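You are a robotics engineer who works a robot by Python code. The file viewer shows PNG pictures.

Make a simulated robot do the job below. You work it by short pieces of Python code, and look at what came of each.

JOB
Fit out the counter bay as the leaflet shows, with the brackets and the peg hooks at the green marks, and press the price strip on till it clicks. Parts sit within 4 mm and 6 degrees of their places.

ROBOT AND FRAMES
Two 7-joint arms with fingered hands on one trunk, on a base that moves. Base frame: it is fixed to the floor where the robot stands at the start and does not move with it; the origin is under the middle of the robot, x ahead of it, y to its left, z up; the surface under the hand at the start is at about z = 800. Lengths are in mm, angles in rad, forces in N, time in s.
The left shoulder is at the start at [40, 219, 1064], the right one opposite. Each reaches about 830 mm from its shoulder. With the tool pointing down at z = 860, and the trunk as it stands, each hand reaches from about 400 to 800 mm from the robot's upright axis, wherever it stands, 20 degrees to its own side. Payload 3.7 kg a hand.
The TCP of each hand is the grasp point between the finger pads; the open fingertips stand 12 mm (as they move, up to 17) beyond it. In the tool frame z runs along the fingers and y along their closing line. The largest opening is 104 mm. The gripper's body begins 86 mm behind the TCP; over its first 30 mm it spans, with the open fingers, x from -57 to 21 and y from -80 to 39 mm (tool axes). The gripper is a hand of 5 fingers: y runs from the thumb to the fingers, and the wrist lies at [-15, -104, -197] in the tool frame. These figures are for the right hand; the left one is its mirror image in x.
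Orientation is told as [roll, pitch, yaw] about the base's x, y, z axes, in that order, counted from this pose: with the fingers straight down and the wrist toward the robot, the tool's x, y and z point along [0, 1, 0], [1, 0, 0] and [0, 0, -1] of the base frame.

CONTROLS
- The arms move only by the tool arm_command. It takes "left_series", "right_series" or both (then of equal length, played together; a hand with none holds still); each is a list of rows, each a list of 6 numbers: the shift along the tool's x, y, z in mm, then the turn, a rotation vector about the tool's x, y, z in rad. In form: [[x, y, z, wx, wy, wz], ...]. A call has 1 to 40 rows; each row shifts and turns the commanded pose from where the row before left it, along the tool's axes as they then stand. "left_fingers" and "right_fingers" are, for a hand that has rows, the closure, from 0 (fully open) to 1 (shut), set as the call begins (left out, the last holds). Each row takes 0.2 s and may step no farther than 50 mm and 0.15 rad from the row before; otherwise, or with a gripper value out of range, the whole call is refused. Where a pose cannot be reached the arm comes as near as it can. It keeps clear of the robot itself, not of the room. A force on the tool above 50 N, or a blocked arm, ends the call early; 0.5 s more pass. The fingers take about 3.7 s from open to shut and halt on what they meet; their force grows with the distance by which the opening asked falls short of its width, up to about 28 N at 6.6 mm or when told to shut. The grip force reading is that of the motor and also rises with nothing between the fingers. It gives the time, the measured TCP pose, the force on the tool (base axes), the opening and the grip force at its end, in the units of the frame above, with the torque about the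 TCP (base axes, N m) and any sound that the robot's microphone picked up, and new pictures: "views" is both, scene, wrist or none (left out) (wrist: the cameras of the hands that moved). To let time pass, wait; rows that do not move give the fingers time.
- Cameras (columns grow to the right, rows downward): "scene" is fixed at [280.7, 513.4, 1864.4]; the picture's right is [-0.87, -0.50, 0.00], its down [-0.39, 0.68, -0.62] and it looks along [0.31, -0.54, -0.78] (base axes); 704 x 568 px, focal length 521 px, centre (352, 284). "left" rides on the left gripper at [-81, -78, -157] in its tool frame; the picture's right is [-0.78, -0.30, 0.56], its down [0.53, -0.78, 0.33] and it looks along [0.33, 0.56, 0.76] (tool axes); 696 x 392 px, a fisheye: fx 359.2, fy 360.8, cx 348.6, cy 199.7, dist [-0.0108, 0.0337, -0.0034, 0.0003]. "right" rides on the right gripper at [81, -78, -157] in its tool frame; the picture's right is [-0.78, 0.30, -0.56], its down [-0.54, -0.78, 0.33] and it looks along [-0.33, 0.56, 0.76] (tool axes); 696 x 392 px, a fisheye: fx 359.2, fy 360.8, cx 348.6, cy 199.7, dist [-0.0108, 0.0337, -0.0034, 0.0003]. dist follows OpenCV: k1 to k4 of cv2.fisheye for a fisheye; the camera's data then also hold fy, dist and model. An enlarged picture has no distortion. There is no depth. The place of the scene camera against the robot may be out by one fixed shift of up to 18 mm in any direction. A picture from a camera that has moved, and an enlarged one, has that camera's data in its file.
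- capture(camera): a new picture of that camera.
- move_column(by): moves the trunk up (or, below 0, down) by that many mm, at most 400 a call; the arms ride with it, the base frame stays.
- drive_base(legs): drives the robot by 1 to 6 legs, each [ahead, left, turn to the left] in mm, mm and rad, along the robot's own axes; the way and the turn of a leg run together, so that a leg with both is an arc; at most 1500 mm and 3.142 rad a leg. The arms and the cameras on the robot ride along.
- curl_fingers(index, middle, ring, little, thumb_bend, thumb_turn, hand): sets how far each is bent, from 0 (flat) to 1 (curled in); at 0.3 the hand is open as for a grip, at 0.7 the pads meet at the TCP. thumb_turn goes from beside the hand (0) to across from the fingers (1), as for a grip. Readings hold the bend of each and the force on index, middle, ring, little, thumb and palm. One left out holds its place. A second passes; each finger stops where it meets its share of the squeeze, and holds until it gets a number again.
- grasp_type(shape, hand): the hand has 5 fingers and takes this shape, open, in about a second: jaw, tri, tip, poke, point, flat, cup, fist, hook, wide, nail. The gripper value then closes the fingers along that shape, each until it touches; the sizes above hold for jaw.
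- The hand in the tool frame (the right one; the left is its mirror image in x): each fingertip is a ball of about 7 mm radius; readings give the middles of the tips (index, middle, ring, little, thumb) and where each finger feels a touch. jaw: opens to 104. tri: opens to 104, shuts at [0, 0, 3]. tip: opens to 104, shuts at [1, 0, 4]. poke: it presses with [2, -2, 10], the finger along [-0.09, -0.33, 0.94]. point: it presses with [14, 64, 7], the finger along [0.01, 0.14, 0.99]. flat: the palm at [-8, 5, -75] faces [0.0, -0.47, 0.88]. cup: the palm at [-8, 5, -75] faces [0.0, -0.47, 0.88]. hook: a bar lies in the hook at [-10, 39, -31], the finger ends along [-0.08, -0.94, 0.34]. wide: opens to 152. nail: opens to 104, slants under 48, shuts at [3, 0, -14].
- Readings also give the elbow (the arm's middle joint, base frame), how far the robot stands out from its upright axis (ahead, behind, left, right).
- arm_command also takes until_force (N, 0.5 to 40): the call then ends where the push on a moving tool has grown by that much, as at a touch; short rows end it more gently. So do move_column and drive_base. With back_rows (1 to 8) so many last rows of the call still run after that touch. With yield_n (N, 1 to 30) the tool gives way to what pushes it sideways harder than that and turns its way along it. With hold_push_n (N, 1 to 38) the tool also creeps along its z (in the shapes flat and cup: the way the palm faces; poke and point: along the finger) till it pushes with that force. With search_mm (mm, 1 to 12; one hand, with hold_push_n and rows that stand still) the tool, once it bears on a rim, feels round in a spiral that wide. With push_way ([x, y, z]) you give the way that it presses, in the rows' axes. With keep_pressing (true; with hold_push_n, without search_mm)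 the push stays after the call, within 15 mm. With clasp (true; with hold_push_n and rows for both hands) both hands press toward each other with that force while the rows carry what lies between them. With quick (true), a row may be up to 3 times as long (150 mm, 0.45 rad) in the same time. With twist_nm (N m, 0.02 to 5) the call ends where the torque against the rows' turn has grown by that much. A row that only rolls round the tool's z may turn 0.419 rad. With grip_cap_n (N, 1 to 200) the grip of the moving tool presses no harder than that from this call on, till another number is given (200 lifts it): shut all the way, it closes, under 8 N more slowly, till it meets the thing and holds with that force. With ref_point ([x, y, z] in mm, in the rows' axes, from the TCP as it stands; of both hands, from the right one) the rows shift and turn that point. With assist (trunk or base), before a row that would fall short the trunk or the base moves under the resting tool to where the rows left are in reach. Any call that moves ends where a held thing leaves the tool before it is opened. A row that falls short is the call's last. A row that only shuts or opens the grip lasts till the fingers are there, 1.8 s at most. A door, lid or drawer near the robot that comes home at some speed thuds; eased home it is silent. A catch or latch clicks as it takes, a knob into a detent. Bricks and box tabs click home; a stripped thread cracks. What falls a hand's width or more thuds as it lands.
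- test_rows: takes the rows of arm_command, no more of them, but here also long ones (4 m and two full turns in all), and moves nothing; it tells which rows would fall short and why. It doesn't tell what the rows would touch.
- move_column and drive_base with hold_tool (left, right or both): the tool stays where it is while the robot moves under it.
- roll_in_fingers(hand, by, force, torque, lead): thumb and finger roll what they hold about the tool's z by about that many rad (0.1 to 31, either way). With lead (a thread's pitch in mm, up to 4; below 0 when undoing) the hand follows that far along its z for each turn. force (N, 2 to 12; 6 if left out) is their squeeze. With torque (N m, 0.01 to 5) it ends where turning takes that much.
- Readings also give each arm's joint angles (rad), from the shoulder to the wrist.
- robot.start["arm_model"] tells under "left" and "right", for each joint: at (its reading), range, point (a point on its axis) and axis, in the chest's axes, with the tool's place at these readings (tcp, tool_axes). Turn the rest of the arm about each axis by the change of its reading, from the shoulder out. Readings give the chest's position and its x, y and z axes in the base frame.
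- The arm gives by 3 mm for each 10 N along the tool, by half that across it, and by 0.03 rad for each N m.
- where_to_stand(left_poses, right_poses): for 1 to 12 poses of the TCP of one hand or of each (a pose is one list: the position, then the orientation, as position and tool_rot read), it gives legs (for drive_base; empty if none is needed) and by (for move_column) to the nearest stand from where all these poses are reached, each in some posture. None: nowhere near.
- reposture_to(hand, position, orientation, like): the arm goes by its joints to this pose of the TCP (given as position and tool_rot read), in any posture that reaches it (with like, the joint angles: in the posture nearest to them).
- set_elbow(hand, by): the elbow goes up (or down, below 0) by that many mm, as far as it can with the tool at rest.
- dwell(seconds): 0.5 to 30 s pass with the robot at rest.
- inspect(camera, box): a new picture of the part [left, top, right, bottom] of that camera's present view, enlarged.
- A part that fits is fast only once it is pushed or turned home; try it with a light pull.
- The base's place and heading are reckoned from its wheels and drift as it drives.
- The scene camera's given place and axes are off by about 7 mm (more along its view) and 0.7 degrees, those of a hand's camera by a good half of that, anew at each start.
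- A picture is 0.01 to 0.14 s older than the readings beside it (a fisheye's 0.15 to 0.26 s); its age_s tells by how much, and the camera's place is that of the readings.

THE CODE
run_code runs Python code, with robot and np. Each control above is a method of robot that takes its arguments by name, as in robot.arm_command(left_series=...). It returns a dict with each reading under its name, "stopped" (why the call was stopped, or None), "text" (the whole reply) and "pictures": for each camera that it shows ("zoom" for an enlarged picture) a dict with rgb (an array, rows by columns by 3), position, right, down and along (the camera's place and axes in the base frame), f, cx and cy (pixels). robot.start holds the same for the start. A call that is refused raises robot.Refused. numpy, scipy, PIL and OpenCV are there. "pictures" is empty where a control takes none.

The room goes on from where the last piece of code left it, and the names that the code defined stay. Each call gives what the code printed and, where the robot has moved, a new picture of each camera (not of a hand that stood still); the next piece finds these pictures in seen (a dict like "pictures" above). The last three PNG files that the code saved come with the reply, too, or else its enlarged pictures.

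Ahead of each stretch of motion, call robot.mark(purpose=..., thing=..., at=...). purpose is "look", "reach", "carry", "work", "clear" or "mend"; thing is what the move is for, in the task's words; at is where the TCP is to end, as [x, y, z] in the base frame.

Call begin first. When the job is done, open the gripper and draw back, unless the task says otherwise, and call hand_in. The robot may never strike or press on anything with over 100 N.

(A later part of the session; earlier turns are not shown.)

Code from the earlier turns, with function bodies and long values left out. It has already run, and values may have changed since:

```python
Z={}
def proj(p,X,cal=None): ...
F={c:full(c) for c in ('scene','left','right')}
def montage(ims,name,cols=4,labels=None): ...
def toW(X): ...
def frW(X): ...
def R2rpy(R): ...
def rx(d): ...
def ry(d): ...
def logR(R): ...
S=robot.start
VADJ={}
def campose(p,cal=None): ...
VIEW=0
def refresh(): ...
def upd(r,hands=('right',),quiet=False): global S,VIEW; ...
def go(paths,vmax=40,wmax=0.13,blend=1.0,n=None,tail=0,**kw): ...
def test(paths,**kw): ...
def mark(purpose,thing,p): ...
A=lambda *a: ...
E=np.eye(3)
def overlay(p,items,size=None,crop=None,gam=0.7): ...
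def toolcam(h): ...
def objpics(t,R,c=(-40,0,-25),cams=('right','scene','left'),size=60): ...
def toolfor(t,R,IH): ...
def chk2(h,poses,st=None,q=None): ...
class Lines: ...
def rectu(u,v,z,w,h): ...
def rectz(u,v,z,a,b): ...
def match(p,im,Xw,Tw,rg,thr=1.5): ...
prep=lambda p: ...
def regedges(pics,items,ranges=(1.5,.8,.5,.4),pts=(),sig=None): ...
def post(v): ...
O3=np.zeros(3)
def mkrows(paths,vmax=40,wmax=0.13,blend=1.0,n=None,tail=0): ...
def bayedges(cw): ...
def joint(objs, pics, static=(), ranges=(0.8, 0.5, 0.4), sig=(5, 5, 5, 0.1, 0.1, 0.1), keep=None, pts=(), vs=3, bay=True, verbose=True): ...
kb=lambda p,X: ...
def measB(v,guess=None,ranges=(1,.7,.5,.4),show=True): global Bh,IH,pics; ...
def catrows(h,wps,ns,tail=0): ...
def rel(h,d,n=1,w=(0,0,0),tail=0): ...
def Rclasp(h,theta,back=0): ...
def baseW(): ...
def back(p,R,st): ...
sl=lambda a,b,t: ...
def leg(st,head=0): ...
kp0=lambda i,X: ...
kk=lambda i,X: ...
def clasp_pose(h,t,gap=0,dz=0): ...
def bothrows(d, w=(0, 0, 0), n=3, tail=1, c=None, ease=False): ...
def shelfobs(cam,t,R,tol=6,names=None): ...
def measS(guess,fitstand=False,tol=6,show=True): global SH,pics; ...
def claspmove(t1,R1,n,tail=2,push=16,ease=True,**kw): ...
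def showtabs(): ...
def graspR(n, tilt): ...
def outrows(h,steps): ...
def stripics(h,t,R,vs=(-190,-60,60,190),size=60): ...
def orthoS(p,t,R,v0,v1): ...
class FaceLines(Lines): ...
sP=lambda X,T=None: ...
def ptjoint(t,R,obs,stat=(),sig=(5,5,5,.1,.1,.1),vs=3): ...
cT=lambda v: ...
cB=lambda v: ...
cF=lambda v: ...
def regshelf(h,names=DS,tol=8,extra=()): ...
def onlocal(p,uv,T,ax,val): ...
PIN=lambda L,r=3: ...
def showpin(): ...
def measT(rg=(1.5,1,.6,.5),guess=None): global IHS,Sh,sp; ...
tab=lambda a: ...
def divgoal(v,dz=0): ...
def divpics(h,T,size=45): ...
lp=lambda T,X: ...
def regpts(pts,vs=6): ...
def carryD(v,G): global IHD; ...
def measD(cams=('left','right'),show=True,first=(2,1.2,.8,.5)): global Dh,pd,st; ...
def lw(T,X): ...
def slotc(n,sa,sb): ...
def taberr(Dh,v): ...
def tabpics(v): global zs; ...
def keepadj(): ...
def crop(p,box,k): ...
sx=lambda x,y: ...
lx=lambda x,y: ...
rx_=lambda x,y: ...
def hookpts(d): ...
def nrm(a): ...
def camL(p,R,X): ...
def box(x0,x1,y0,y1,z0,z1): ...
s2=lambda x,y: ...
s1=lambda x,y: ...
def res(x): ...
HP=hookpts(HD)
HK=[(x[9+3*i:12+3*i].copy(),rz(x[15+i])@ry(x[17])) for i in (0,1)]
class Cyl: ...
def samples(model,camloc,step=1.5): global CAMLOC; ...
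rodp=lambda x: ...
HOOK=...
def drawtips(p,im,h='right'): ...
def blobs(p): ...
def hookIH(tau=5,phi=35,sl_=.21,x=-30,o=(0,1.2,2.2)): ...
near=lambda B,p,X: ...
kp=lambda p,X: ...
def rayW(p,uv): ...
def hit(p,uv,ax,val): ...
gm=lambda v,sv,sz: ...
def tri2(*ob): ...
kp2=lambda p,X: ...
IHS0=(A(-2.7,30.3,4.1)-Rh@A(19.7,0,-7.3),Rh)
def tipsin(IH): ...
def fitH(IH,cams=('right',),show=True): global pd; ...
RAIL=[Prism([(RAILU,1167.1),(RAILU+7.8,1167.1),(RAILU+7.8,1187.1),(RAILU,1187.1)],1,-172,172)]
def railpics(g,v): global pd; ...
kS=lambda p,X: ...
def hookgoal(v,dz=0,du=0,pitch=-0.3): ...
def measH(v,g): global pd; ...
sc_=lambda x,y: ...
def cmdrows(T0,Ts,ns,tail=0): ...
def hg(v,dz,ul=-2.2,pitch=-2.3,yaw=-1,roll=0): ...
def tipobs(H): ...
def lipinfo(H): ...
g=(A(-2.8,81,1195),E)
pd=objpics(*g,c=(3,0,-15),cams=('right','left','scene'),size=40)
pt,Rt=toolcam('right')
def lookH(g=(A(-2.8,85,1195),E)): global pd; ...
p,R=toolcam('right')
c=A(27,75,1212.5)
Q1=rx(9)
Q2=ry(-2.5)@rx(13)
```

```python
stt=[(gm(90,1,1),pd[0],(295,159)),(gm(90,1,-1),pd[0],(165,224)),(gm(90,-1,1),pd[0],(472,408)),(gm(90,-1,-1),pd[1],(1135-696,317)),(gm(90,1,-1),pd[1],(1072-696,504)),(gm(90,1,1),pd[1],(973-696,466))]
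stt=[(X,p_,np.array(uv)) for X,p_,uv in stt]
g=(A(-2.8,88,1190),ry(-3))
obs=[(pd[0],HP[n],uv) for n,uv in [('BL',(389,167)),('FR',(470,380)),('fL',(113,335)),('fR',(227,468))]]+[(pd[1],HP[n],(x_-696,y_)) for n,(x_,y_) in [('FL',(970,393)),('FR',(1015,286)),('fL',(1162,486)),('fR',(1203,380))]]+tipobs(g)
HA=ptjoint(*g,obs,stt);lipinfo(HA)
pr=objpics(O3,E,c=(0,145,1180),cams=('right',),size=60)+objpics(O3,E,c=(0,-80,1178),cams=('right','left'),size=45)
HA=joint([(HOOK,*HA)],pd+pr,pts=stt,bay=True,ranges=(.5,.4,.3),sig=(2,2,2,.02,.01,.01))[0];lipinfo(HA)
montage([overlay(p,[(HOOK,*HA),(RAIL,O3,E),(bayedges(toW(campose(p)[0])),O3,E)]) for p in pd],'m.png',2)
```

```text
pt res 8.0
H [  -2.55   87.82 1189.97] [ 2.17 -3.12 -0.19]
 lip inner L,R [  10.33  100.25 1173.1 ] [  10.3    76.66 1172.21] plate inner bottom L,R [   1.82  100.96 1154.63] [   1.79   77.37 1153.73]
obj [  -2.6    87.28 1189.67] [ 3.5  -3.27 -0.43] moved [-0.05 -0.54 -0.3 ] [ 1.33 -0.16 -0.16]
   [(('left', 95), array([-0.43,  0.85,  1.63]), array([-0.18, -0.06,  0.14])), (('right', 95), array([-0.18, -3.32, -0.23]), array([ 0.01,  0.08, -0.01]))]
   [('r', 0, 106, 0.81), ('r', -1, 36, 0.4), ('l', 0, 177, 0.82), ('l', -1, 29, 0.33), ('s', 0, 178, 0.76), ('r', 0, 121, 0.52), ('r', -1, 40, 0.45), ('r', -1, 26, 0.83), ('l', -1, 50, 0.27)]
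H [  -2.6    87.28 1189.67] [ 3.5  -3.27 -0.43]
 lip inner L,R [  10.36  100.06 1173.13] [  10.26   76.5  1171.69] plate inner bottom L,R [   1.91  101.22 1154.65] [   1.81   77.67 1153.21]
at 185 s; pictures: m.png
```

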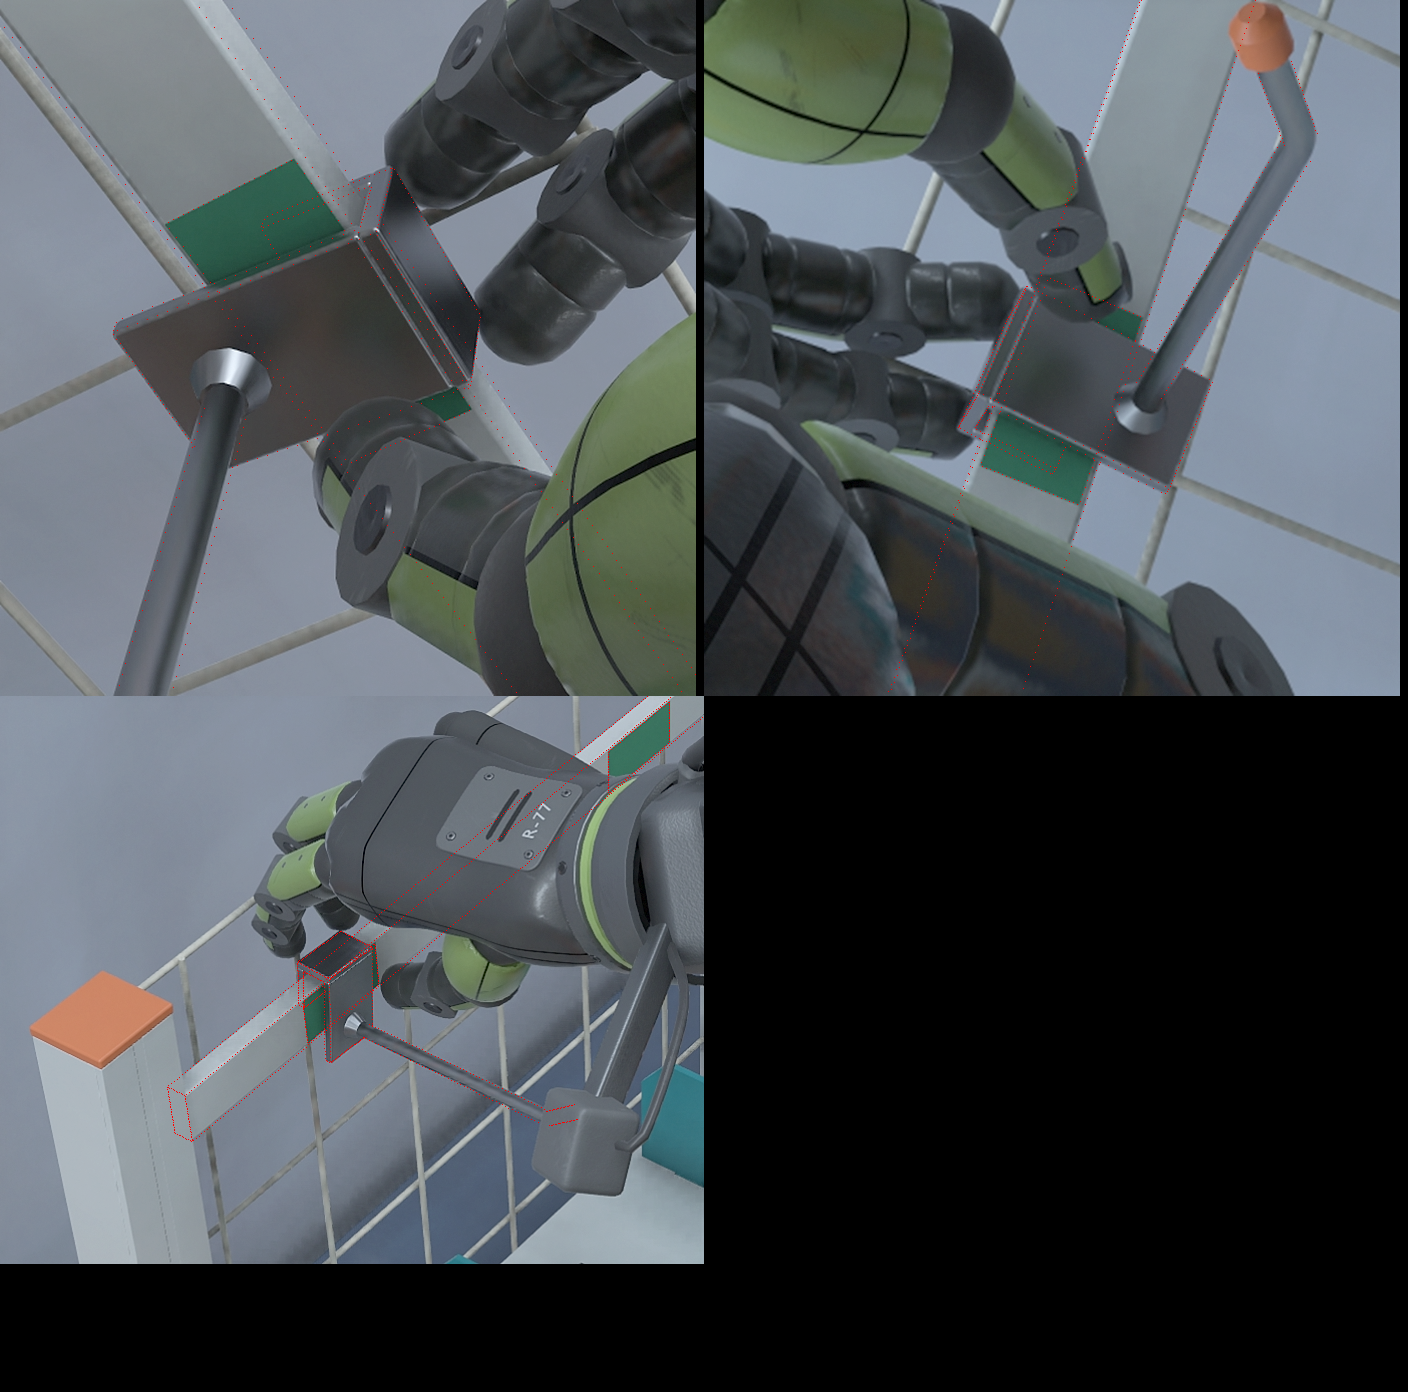

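```python
p,R=toolcam('right');tm=np.array(S['right_fingertips'][1]);c=p+R@tm;print(c,tri2((pd[0],(529,316)),(pd[1],(278,301))))
def tipto(X,Q): return np.array(X,float)-Q@R@tm,Q@R
Ts=[tipto(c+A(-4,-1.5,1),rx(7)),tipto((5.5,68.6,1195.8),rx(14))]
mark('work','peg hook',Ts[1][0]+A(0,4,0))
upd(robot.arm_command(right_series=catrows('right',Ts,[2,2],tail=2)),['right'])
def measS(H,v,show=True):
    global pd
    keepadj()
    pd=objpics(*H,c=(3,0,-12),cams=('right','left','scene'),size=36)
    pr=objpics(O3,E,c=(0,v+55,1180),cams=('right',),size=60)+objpics(O3,E,c=(0,-v,1178),cams=('right','left'),size=45)
    joint([],pd+pr,bay=True,ranges=(2,1.2,.8,.5),verbose=False)
    H=joint([(HOOK,*H)],pd+pr,bay=True,ranges=(1.2,.8,.5,.4,.3),sig=(.5,3,1,.05,.01,.02))[0];lipinfo(H)
    montage([drawtips(p,overlay(p,[(HOOK,*H),(bayedges(toW(campose(p)[0])),O3,E)])) for p in pd[:2]],'m.png',2)
    pt,Rt=toolcam('right');print('tips',[(pt+Rt@np.array(t)).round(1) for t in S['right_fingertips']])
    return H
HA=measS((HA[0],ry(-3.2)@rx(1)),90)
```

```text
[  16.41   70.97 1195.37] [  12.22   72.51 1194.94]
t 186.1 stopped: None ["right joints allow a turn about the tool's z of: [0.873, -1.396]"]
  right W [ -27.58   76.36 1184.99] rpy [ -6.92 -27.03   6.77] F [ 0.33 -0.37 -0.2 ] T [-0.03  0.01  0.  ] w 27.9 grip 0.1 [0.0, 0.0, 0.1, 0.1, 0.0, 0.0] q [ 1.7   0.01 -1.45  1.19  0.59 -1.28  1.12]
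obj [  -2.35   87.2  1189.66] [ 3.41 -3.22 -0.35] moved [ 0.25 -0.08 -0.01] [ 2.41 -0.02 -0.21]
   [(('left', 96), array([-0.82,  0.06,  1.85]), array([-0.21,  0.01,  0.13])), (('right', 96), array([-0.6 , -2.19, -0.01]), array([ 0.13,  0.26, -0.11]))]
   [('r', 0, 103, 1.03), ('r', -1, 37, 0.68), ('l', 0, 170, 0.8), ('l', -1, 33, 0.05), ('s', 0, 195, 0.69), ('r', 0, 125, 0.75), ('r', -1, 40, 0.45), ('r', -1, 30, 0.24), ('l', -1, 51, 0.32)]
H [  -2.35   87.2  1189.66] [ 3.41 -3.22 -0.35]
 lip inner L,R [  10.58   99.98 1173.09] [  10.51   76.42 1171.68] plate inner bottom L,R [   2.11  101.1  1154.61] [   2.04   77.54 1153.21]
tips [array([  13.6,   88.9, 1201.6]), array([   6.9,   69.2, 1196.7]), array([ -62.3,   57.2, 1240.5]), array([ -61.9,   46.9, 1247. ]), array([ -26.4,   81.4, 1185.2])]
at 186 s; pictures: scene, right, m.png
```

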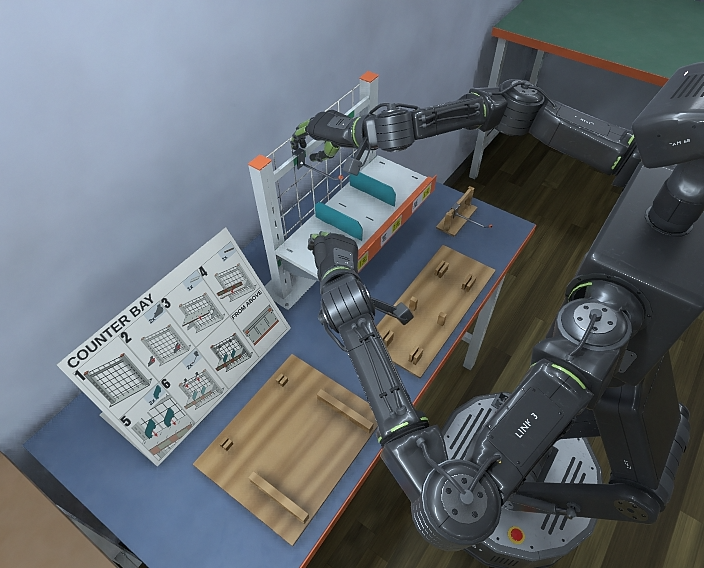

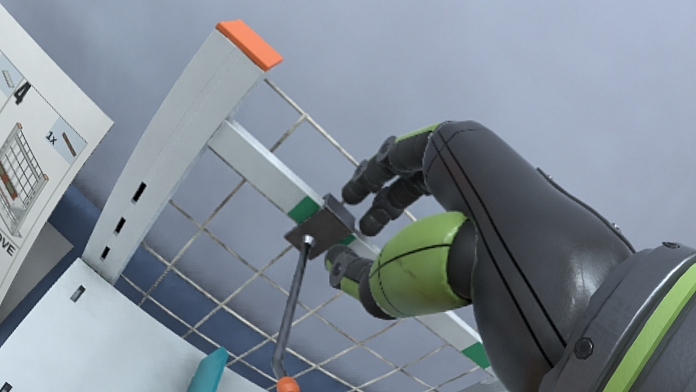

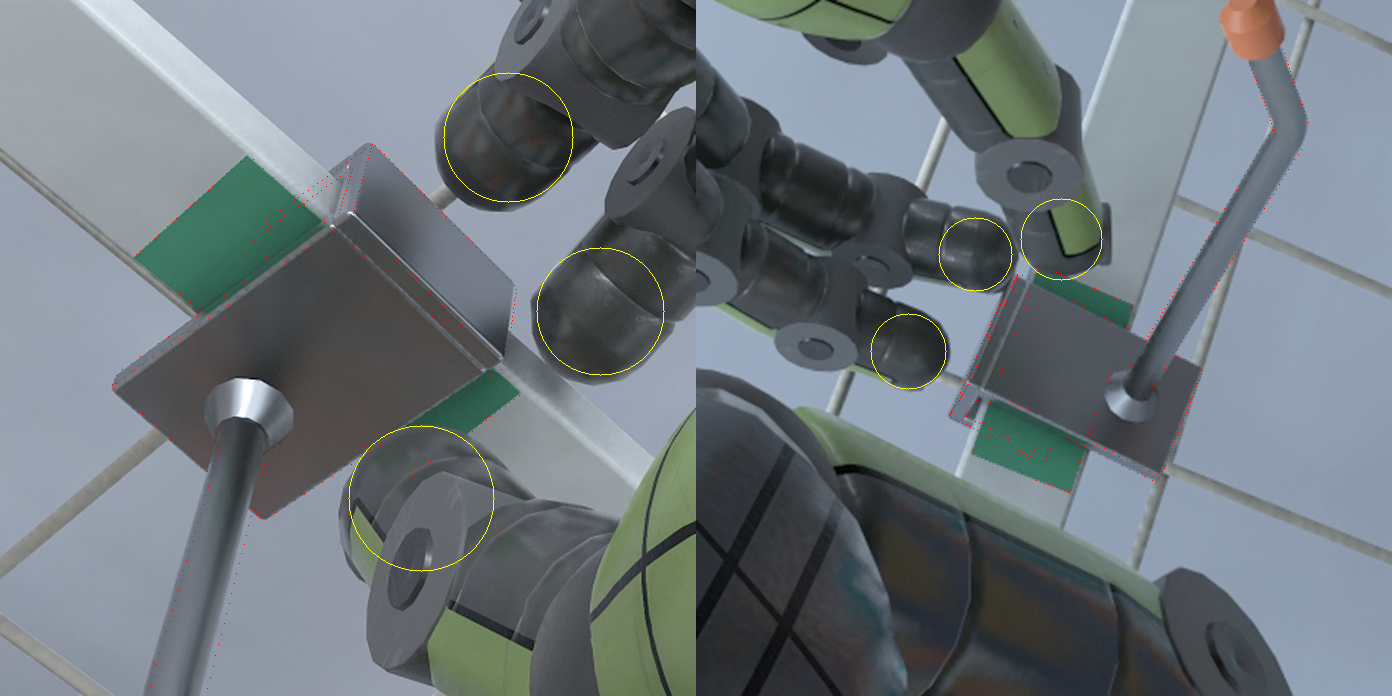

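```python
p,R=toolcam('right')
upd(robot.arm_command(right_series=catrows('right',[(p+A(-0.8,0.8,-1.4),R),(p+A(-0.8,4.8,-1.4),R)],[1,3],tail=1),until_force=3),['right'])
HA=measS((HA[0]+A(0,2,0),ry(-3.2)@rx(1.5)),90)
```

```text
t 187.3 stopped: None ["right joints allow a turn about the tool's z of: [0.873, -1.396]"]
  right W [ -29.46   78.62 1184.99] rpy [ -6.92 -26.98   6.83] F [-0.28 -0.23  0.  ] T [ 0.   -0.01  0.  ] w 28.1 grip 0.3 [0.0, 0.3, 0.0, 0.0, 0.0, 0.1] q [ 1.69  0.   -1.45  1.18  0.59 -1.29  1.12]
obj [  -2.99   89.14 1190.03] [-0.81 -2.88 -1.18] moved [-0.64 -0.07  0.37] [-2.31  0.34 -1.3 ]
   [(('left', 97), array([-2.86, -1.24,  0.45]), array([-0.41,  0.17,  0.28])), (('right', 97), array([-3.13, -2.11, -0.97]), array([ 0.13,  0.33, -0.33]))]
   [('r', 0, 134, 0.82), ('r', -1, 34, 0.43), ('l', 0, 166, 1.12), ('l', -1, 28, 0.23), ('s', 0, 196, 0.56), ('r', 0, 129, 0.42), ('r', -1, 38, 0.29), ('r', -1, 30, 0.36), ('l', -1, 51, 0.28)]
H [  -2.99   89.14 1190.03] [-0.81 -2.88 -1.18]
 lip inner L,R [  10.04  100.41 1172.49] [   9.54   76.82 1172.82] plate inner bottom L,R [   1.45  100.33 1154.04] [   0.95   76.74 1154.37]
tips [array([  12.5,   92.4, 1201. ]), array([   7. ,   72. , 1196.4]), array([ -63.3,   60.9, 1240.2]), array([ -62.9,   50.6, 1246.7]), array([ -27.5,   84.8, 1184.7])]
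at 187 s; pictures: scene, right, m.png
```

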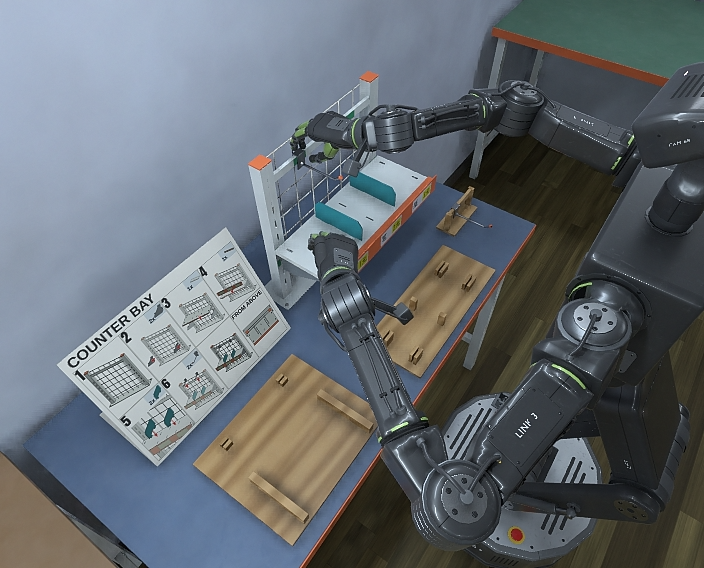

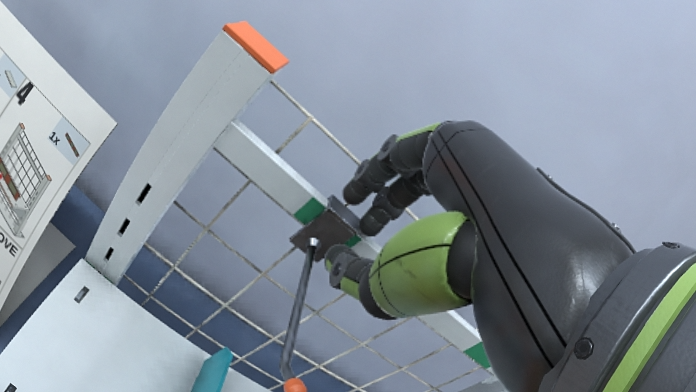

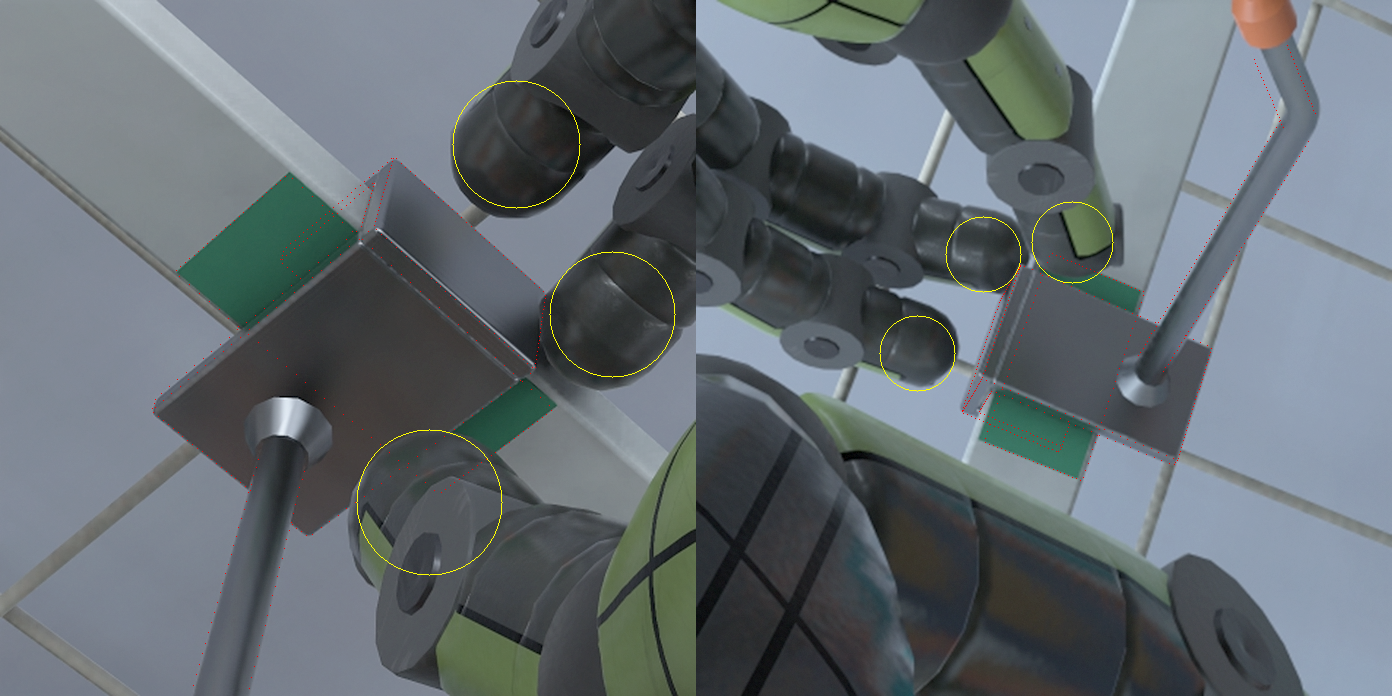

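```python
print([hit(F['scene'],uv,2,803).round() for uv in [(25,441),(243,244)]],[hit(Z['hks'],uv,2,0).round() for uv in [(232,134),(336,42)]])
Tt=lw(IHS0,(-4.2,3,-4.6));Ti=lw(IHS0,(19.2,11,-8.3));print('thumb',Tt,'index',Ti)
def pinchIH(Tt,Ti,depth=-7.5,roll=-5):
    ex=nrm(Ti-Tt);ey=A(1,0,0);ey=nrm(ey-ex*(ey@ex));Rh=np.c_[ex,ey,np.cross(ex,ey)]@rx(-roll)
    return (Tt+Ti)/2-Rh@A(7.2,0,depth),Rh
IH2=pinchIH(Tt,Ti+A(-1,0,0));G2=toolfor(*HK[0],IH2);print(G2[0],np.degrees(R2rpy(G2[1])))
E2=toolfor(*hookgoal(-91,0),IH2);print(E2[0],'flat middle tip',lw(E2,(-11.4,106,-20.5)),'at rack',lw(G2,(-11.4,106,-20.5)),'camera',lw(E2,(81,-78,-157)),lw(G2,(81,-78,-157)))
p,R=toolcam('right')
path=[(p+A(-8,-3,32),R),(A(-110,10,1235),sl(R,G2[1],.3)),(A(-235,-220,1150),sl(R,G2[1],.7)),(G2[0]+A(-10,0,130),G2[1]),(G2[0]+A(0,0,32),G2[1])]
chk2('right',path+[G2,E2]);test({'right':path})
```

```text
[array([212., 811., 803.]), array([222., 122., 803.])] [array([  208., -1305.,     0.]), array([  190., -1471.,     0.])]
thumb [ 4.12  8.82 -4.83] index [ 8.27 31.59  4.63]
[-239.17 -283.47  859.23] [ -5.12 -25.78  -5.58]
[ -14.01  -94.96 1174.4 ] flat middle tip [  73.51 -112.4  1236.23] at rack [-154.37 -301.33  924.63] camera [-135.51   11.82 1279.91] [-364.41 -176.08  959.61]
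[ -35.   79. 1218.] [ 1.75 -0.   -1.43  1.17  0.65 -1.32  1.09] err 0.0 0.000 margin 0.40 elbow [-342. -191. 1287.] wrist [-217.   68. 1346.]
[-110.   10. 1235.] [ 1.89  0.27 -1.51  1.65  0.78 -1.51  1.3 ] err 0.0 0.000 margin 0.49 elbow [-359. -275. 1326.] wrist [-292.    8. 1365.]
[-235. -220. 1150.] [ 1.73  1.12 -1.5   2.45  0.68 -1.5   1.35] err 0.0 0.000 margin 0.06 elbow [-503. -488. 1254.] wrist [-416. -209. 1281.]
[-249. -283.  989.] [ 1.07  1.32 -1.49  2.42  0.05 -1.24  1.52] err 0.0 0.000 margin 0.10 elbow [-570. -513. 1182.] wrist [-428. -263. 1122.]
[-239. -283.  891.] [ 0.69  1.18 -1.37  2.19 -0.25 -1.15  1.62] err 0.0 0.000 margin 0.32 elbow [-565. -497. 1124.] wrist [-418. -263. 1024.]
[-239. -283.  859.] [ 0.5   1.12 -1.23  2.11 -0.34 -1.1   1.61] err 0.0 0.000 margin 0.41 elbow [-576. -488. 1096.] wrist [-418. -263.  992.]
[ -14.  -95. 1174.] [ 1.49  0.33 -1.15  1.4   0.47 -1.45  0.96] err 0.0 0.000 margin 0.56 elbow [-349. -298. 1211.] wrist [-187.  -76. 1314.]
every row is in reach
right fingertips at the last pose, as now bent (base frame): [[607.0, -538.0, 900.0], [596.0, -556.0, 895.0], [527.0, -550.0, 940.0], [524.0, -560.0, 945.0], [566.0, -535.0, 885.0]]
at 187 s; pictures: scene
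```

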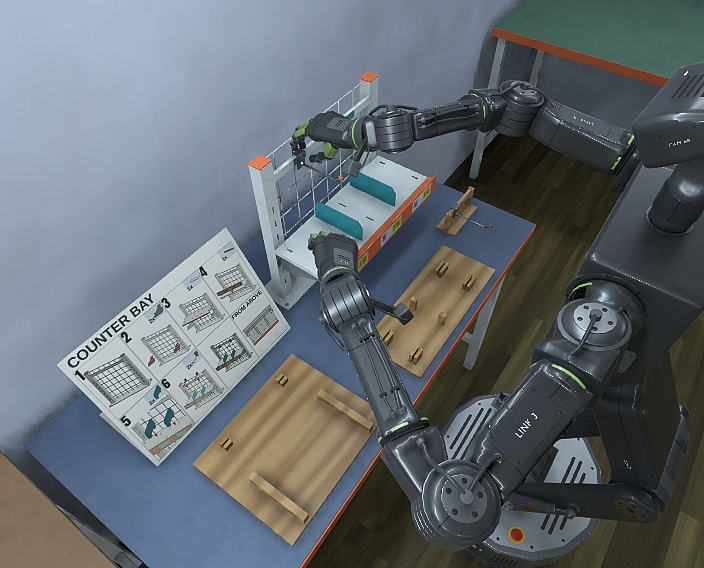

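```python
path=[(p+A(-6,-5,30),R),(A(-105,0,1235),sl(R,G2[1],.3)),(A(-195,-255,1170),sl(R,G2[1],.7)),(G2[0]+A(0,-18,140),G2[1]),(G2[0]+A(0,0,30),G2[1])]
mark('reach','second peg hook',G2[0])
go({'right':path},vmax=40,wmax=0.13,blend=0.8)
upd(robot.curl_fingers(index=0.42,middle=0.0,thumb_bend=0.745,thumb_turn=0.97,hand='right'),['right'])
print(S['right_fingertips']);tipsin(IH2)
refresh();VADJ[('right',VIEW)]=VADJ[('right',75)].copy();VADJ[('left',VIEW)]=VADJ[('left',96)].copy()
pd=objpics(*HK[0],c=(0,0,0),cams=('right','scene'),size=50);p2=objpics(*HK[0],c=(-30,0,-25),cams=('right',),size=70)[0]
montage([drawtips(p,overlay(p,[(HOOK,*HK[0])])) for p in pd+[p2]],'m.png',2)
```

```text
t 191.8 stopped: None ["right joints allow a turn about the tool's z of: [1.571, -1.222]"]
  right W [-242.52 -284.37  883.87] rpy [ -4.4  -25.21  -5.66] F [0.26 0.42 0.4 ] T [-0.03 -0.01  0.02] w 28.1 grip 0.1 [0.0, 0.0, 0.1, 0.0, 0.0, 0.1] q [ 0.95  1.18 -1.69  2.18 -0.26 -1.16  1.75]
   err [-3.36 -0.9  -5.36] [0.71 0.5  0.23]
t 193.8 stopped: None []
  right W [-242.26 -283.85  884.37] rpy [ -4.4  -25.09  -5.66] F [ 0.37  0.33 -0.2 ] T [-0.02 -0.04  0.  ] w 27.6 grip 0.1 [0.1, 0.1, 0.1, 0.0, 0.0, 0.0] q [ 0.95  1.18 -1.69  2.18 -0.25 -1.17  1.75]
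[[5.8, 43.5, 4.2], [-11.0, 69.5, 4.1], [-25.1, -10.1, -63.4], [-36.1, -7.9, -68.2], [4.4, 0.4, -0.7]]
tips [[30.2, -2.4, -2.3], [51.8, -21.1, 9.4], [-11.3, 0.4, -14.6]] touch [None, [30.2, -20.2, 8.1], None, None, None] [0.43, 0.24, 1.0, 1.0, 0.76, 1.0]
at 194 s; pictures: scene, right, m.png
```

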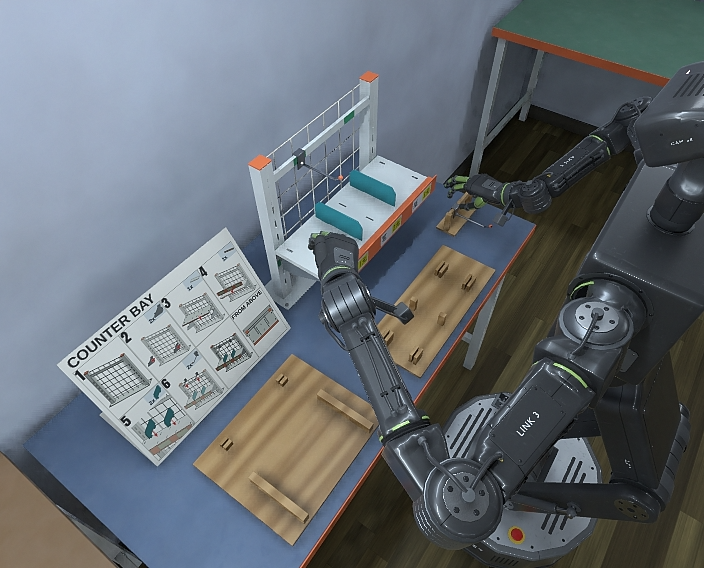

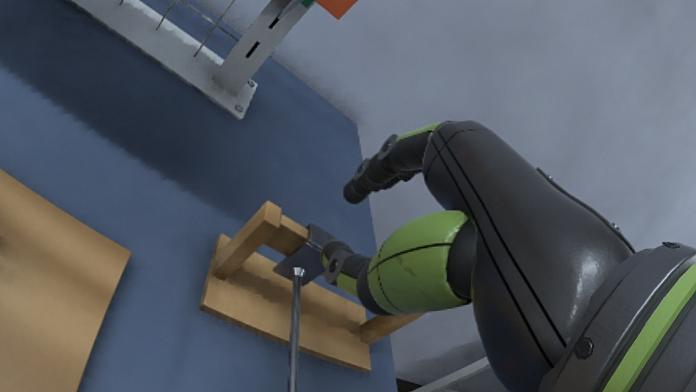

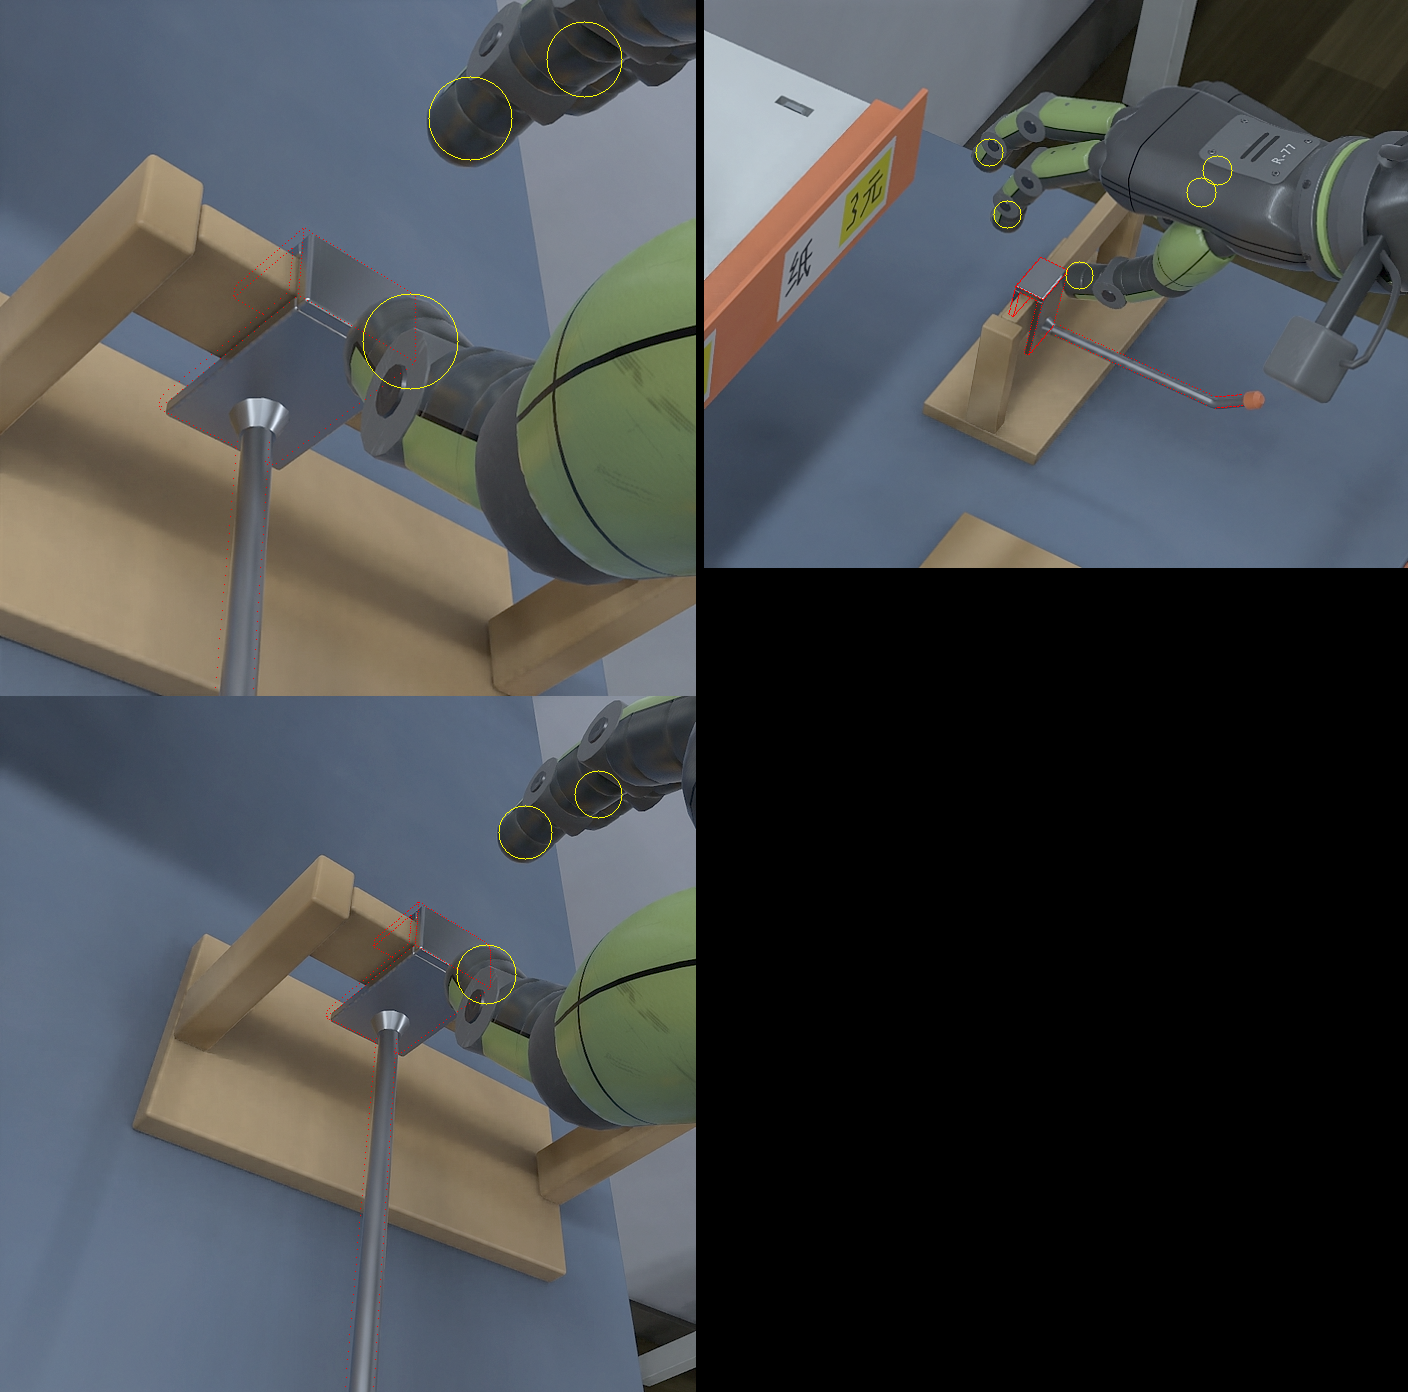

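```python
stt=[(lp(HK[0],HP[n]),pd[0],np.array(uv)) for n,uv in [('BL',(310,233)),('FL',(305,299)),('fL',(165,412)),('fR',(278,471))]]
regpts(stt,vs=5)
joint([],[pd[0],p2],static=[(HOOK,*HK[0])],pts=stt,bay=False,ranges=(.6,.4,.3))
p,R=toolcam('right');print(p,'index tip by scene',proj(pd[1],frW(p+R@np.array(S['right_fingertips'][0]))))
Tt=A(6.6,8.8,-4.8);Ti=A(7,31.6,4.6);IH2=pinchIH(Tt,Ti,-7.0);G2=toolfor(*HK[0],IH2);print(G2[0]-p,np.degrees(logR(G2[1]@R.T)))
assert np.linalg.norm((G2[0]-p)[:2])<6
upd(robot.arm_command(right_series=catrows('right',[(G2[0]+A(0,0,18),G2[1]),G2],[2,3],tail=1),grip_cap_n=11,until_force=5),['right'])
tipsin(IH2);keepadj()
pd=objpics(*HK[0],c=(0,0,-8),cams=('right','scene'),size=40);p2=objpics(*HK[0],c=(-30,0,-25),cams=('right',),size=70)[0]
joint([],[pd[0],p2],static=[(HOOK,*HK[0])],bay=False,ranges=(1.5,1,.6,.4,.3))
p,R=toolcam('right');print(G2[0]-p)
montage([drawtips(p,overlay(p,[(HOOK,*HK[0])])) for p in pd],'m.png',2)
```

```text
regpts [-0.14 -3.44  1.99] [ 0.18  0.02 -0.04] [ 0.2 -0.5 -0.1  1.2 -0.9  0.8  0.8 -1.6]
   [(('right', 99), array([ 0.27, -3.18,  2.73]), array([ 0.25, -0.12, -0.1 ]))]
   [('r', -1, 130, 0.75), ('r', -1, 155, 0.26)]
[-237.58 -283.37  884.89] index tip by scene [299.81 215.15]
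[ -1.2  -3.3 -24.8] [-0.91  0.06  5.93]
t 195.6 stopped: None ["right joints allow a turn about the tool's z of: [1.745, -1.222]"]
  right W [-241.87 -286.44  859.77] rpy [ -5.6  -25.09   0.76] F [ 0.12 -0.19  0.9 ] T [0.05 0.03 0.  ] w 26.6 grip 0.0 [0.0, 0.0, 0.0, 0.0, 0.1, 0.1] q [ 0.95  1.19 -1.75  2.1  -0.35 -1.02  1.78]
tips [[30.4, -0.9, -2.0], [77.2, -14.7, 40.6], [-10.9, -0.9, -13.4]] touch [None, [32.5, -18.6, 8.4], None, None, None] [0.43, 0.03, 1.0, 1.0, 0.76, 0.99]
   [(('right', 100), array([ 1.02, -4.27,  4.07]), array([ 0.01, -0.2 , -0.11]))]
   [('r', -1, 126, 0.54), ('r', -1, 170, 0.49)]
[-2.69 -0.95 -0.51]
at 196 s; pictures: scene, right, m.png
```

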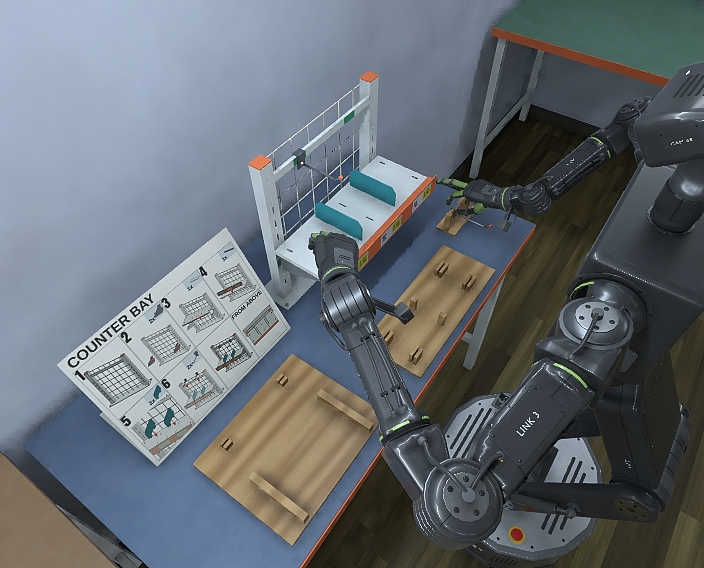

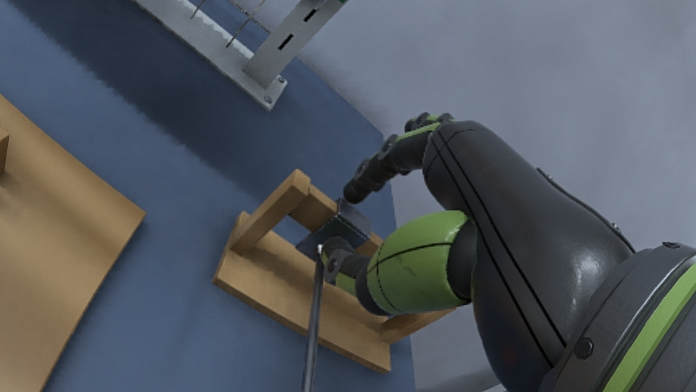

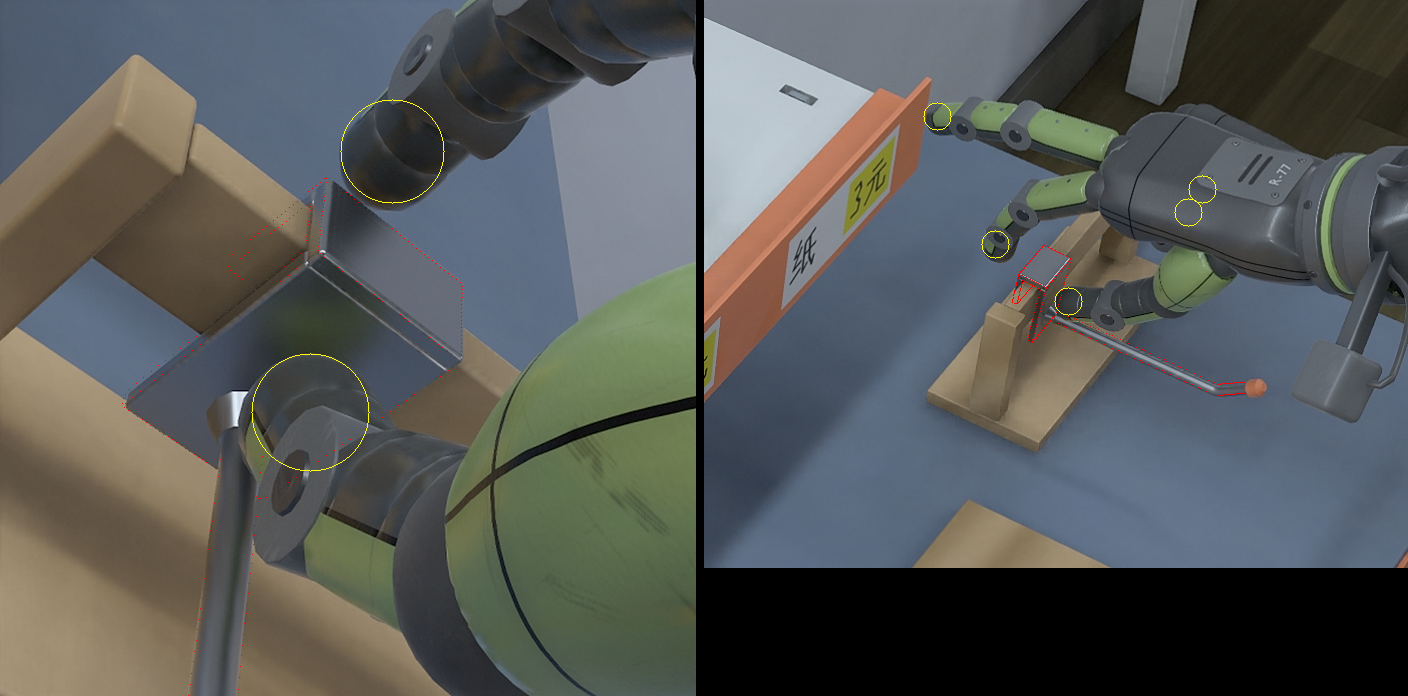

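```python
upd(robot.arm_command(right_series=rel('right',(-1.8,-0.3,-0.3),1)),['right'])
upd(robot.curl_fingers(index=0.545,thumb_bend=0.82,hand='right'),['right'])
tipsin(IH2);keepadj()
pd=objpics(*HK[0],c=(0,0,-8),cams=('right','scene'),size=40)
montage([drawtips(p,overlay(p,[(HOOK,*HK[0])])) for p in pd],'m.png',2)
```

```text
t 196.3 stopped: None ["right joints allow a turn about the tool's z of: [1.745, -1.222]"]
  right W [-245.04 -286.89  860.07] rpy [ -5.6  -25.09   0.76] F [-0.25 -0.62  0.6 ] T [-0.06  0.01 -0.01] w 26.6 grip 0.1 [0.0, 0.1, 0.0, 0.0, 0.0, 0.1] q [ 0.94  1.2  -1.75  2.11 -0.36 -1.02  1.78]
t 197.5 stopped: None []
  right W [-245.45 -288.13  858.47] rpy [ -5.43 -25.03   0.64] F [-2.02 -0.98  0.1 ] T [-0.01  0.03 -0.01] w 11.0 grip 5.3 [4.2, 0.1, 0.0, 0.0, 6.8, 0.0] q [ 0.94  1.2  -1.75  2.11 -0.36 -1.02  1.79]
tips [[24.7, 0.4, -5.3], [78.4, -14.2, 44.3], [-1.8, 1.1, -4.4]] touch [[19.0, 0.6, -1.4], None, None, None, [4.2, 0.7, -5.3]] [0.47, 0.0, 1.0, 1.0, 0.85, 1.0]
at 198 s; pictures: scene, right, m.png
```

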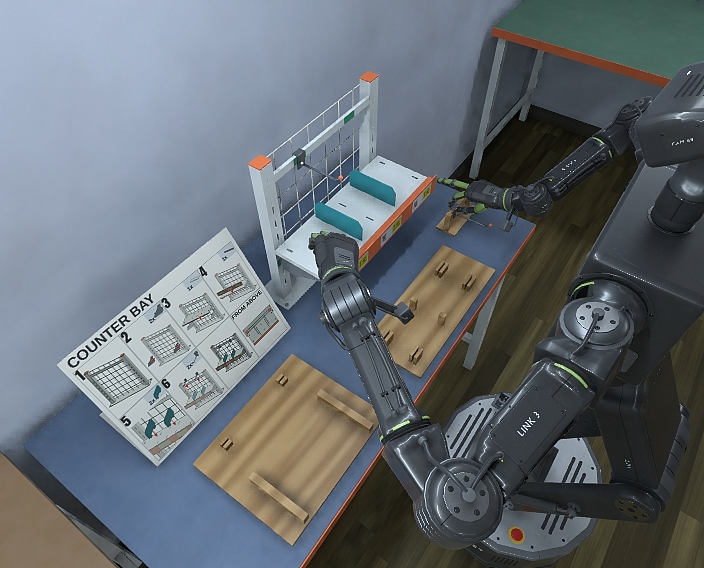

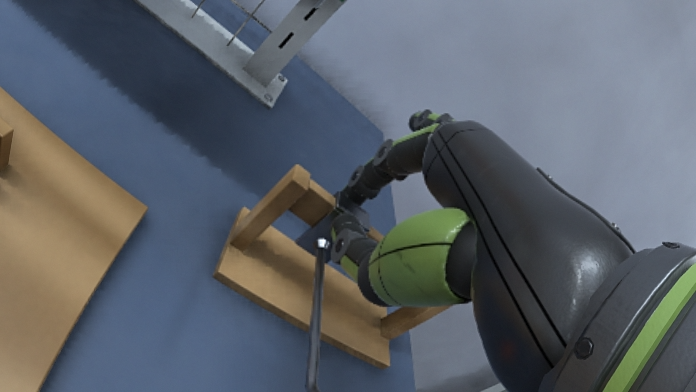

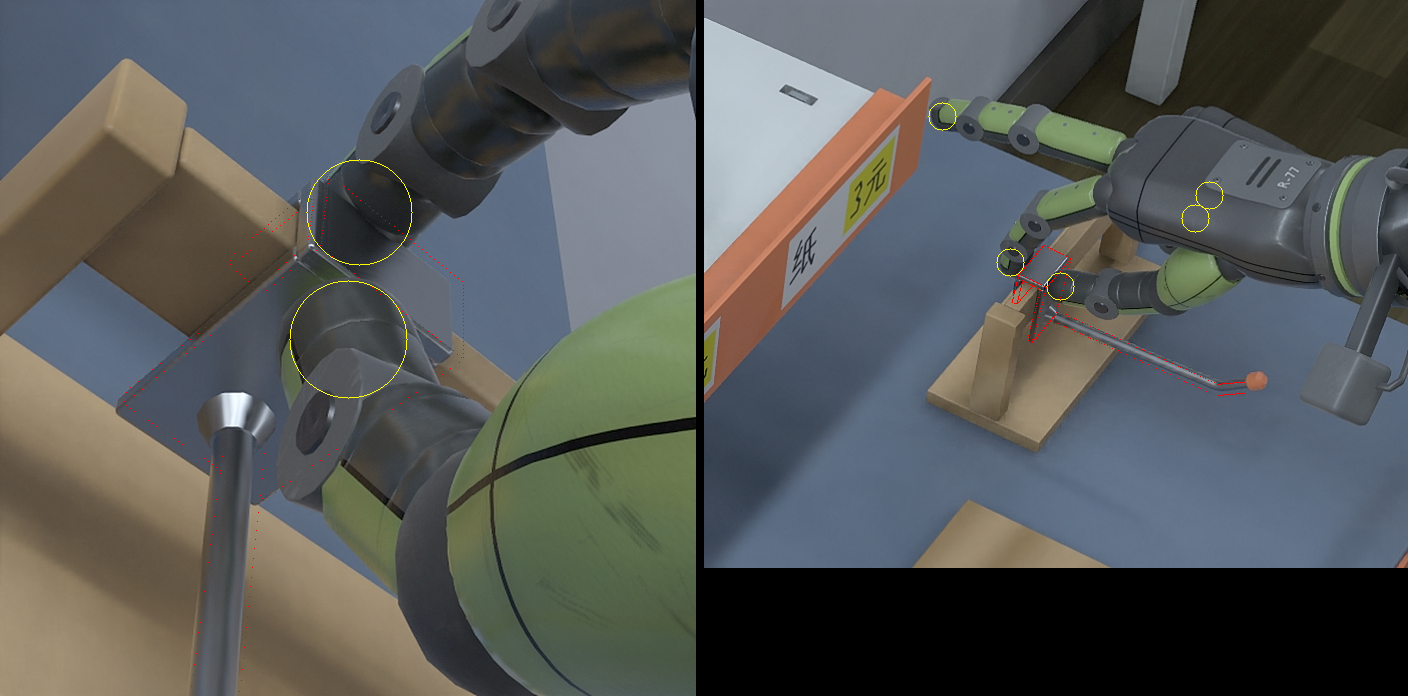

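```python
p2=objpics(*HK[0],c=(-30,0,-25),cams=('right',),size=70)[0]
pt,Rt=toolcam('right');print('tips W',[(pt+Rt@np.array(t)).round(1) for t in S['right_fingertips']]);print('touch W',[None if t is None else (pt+Rt@np.array(t)).round(1) for t in S['right_touch']],HK[0][0])
montage([crop({'rgb':drawtips(pd[1],pd[1]['rgb'])},(270,190,445,365),4),crop(pd[0],(200,120,550,470),2)],'m.png',2)
```

```text
tips W [array([-203.9, -279. ,  869. ]), array([-152.5, -293.9,  921. ]), array([-276.2, -305.7,  913.8]), array([-276.5, -316.2,  920. ]), array([-230.4, -278.1,  868.8])]
touch W [array([-209.7, -278.7,  872.7]), None, None, None, array([-224.4, -278.5,  868.2])] [-227.87 -279.57  874.81]
at 198 s; pictures: m.png
```

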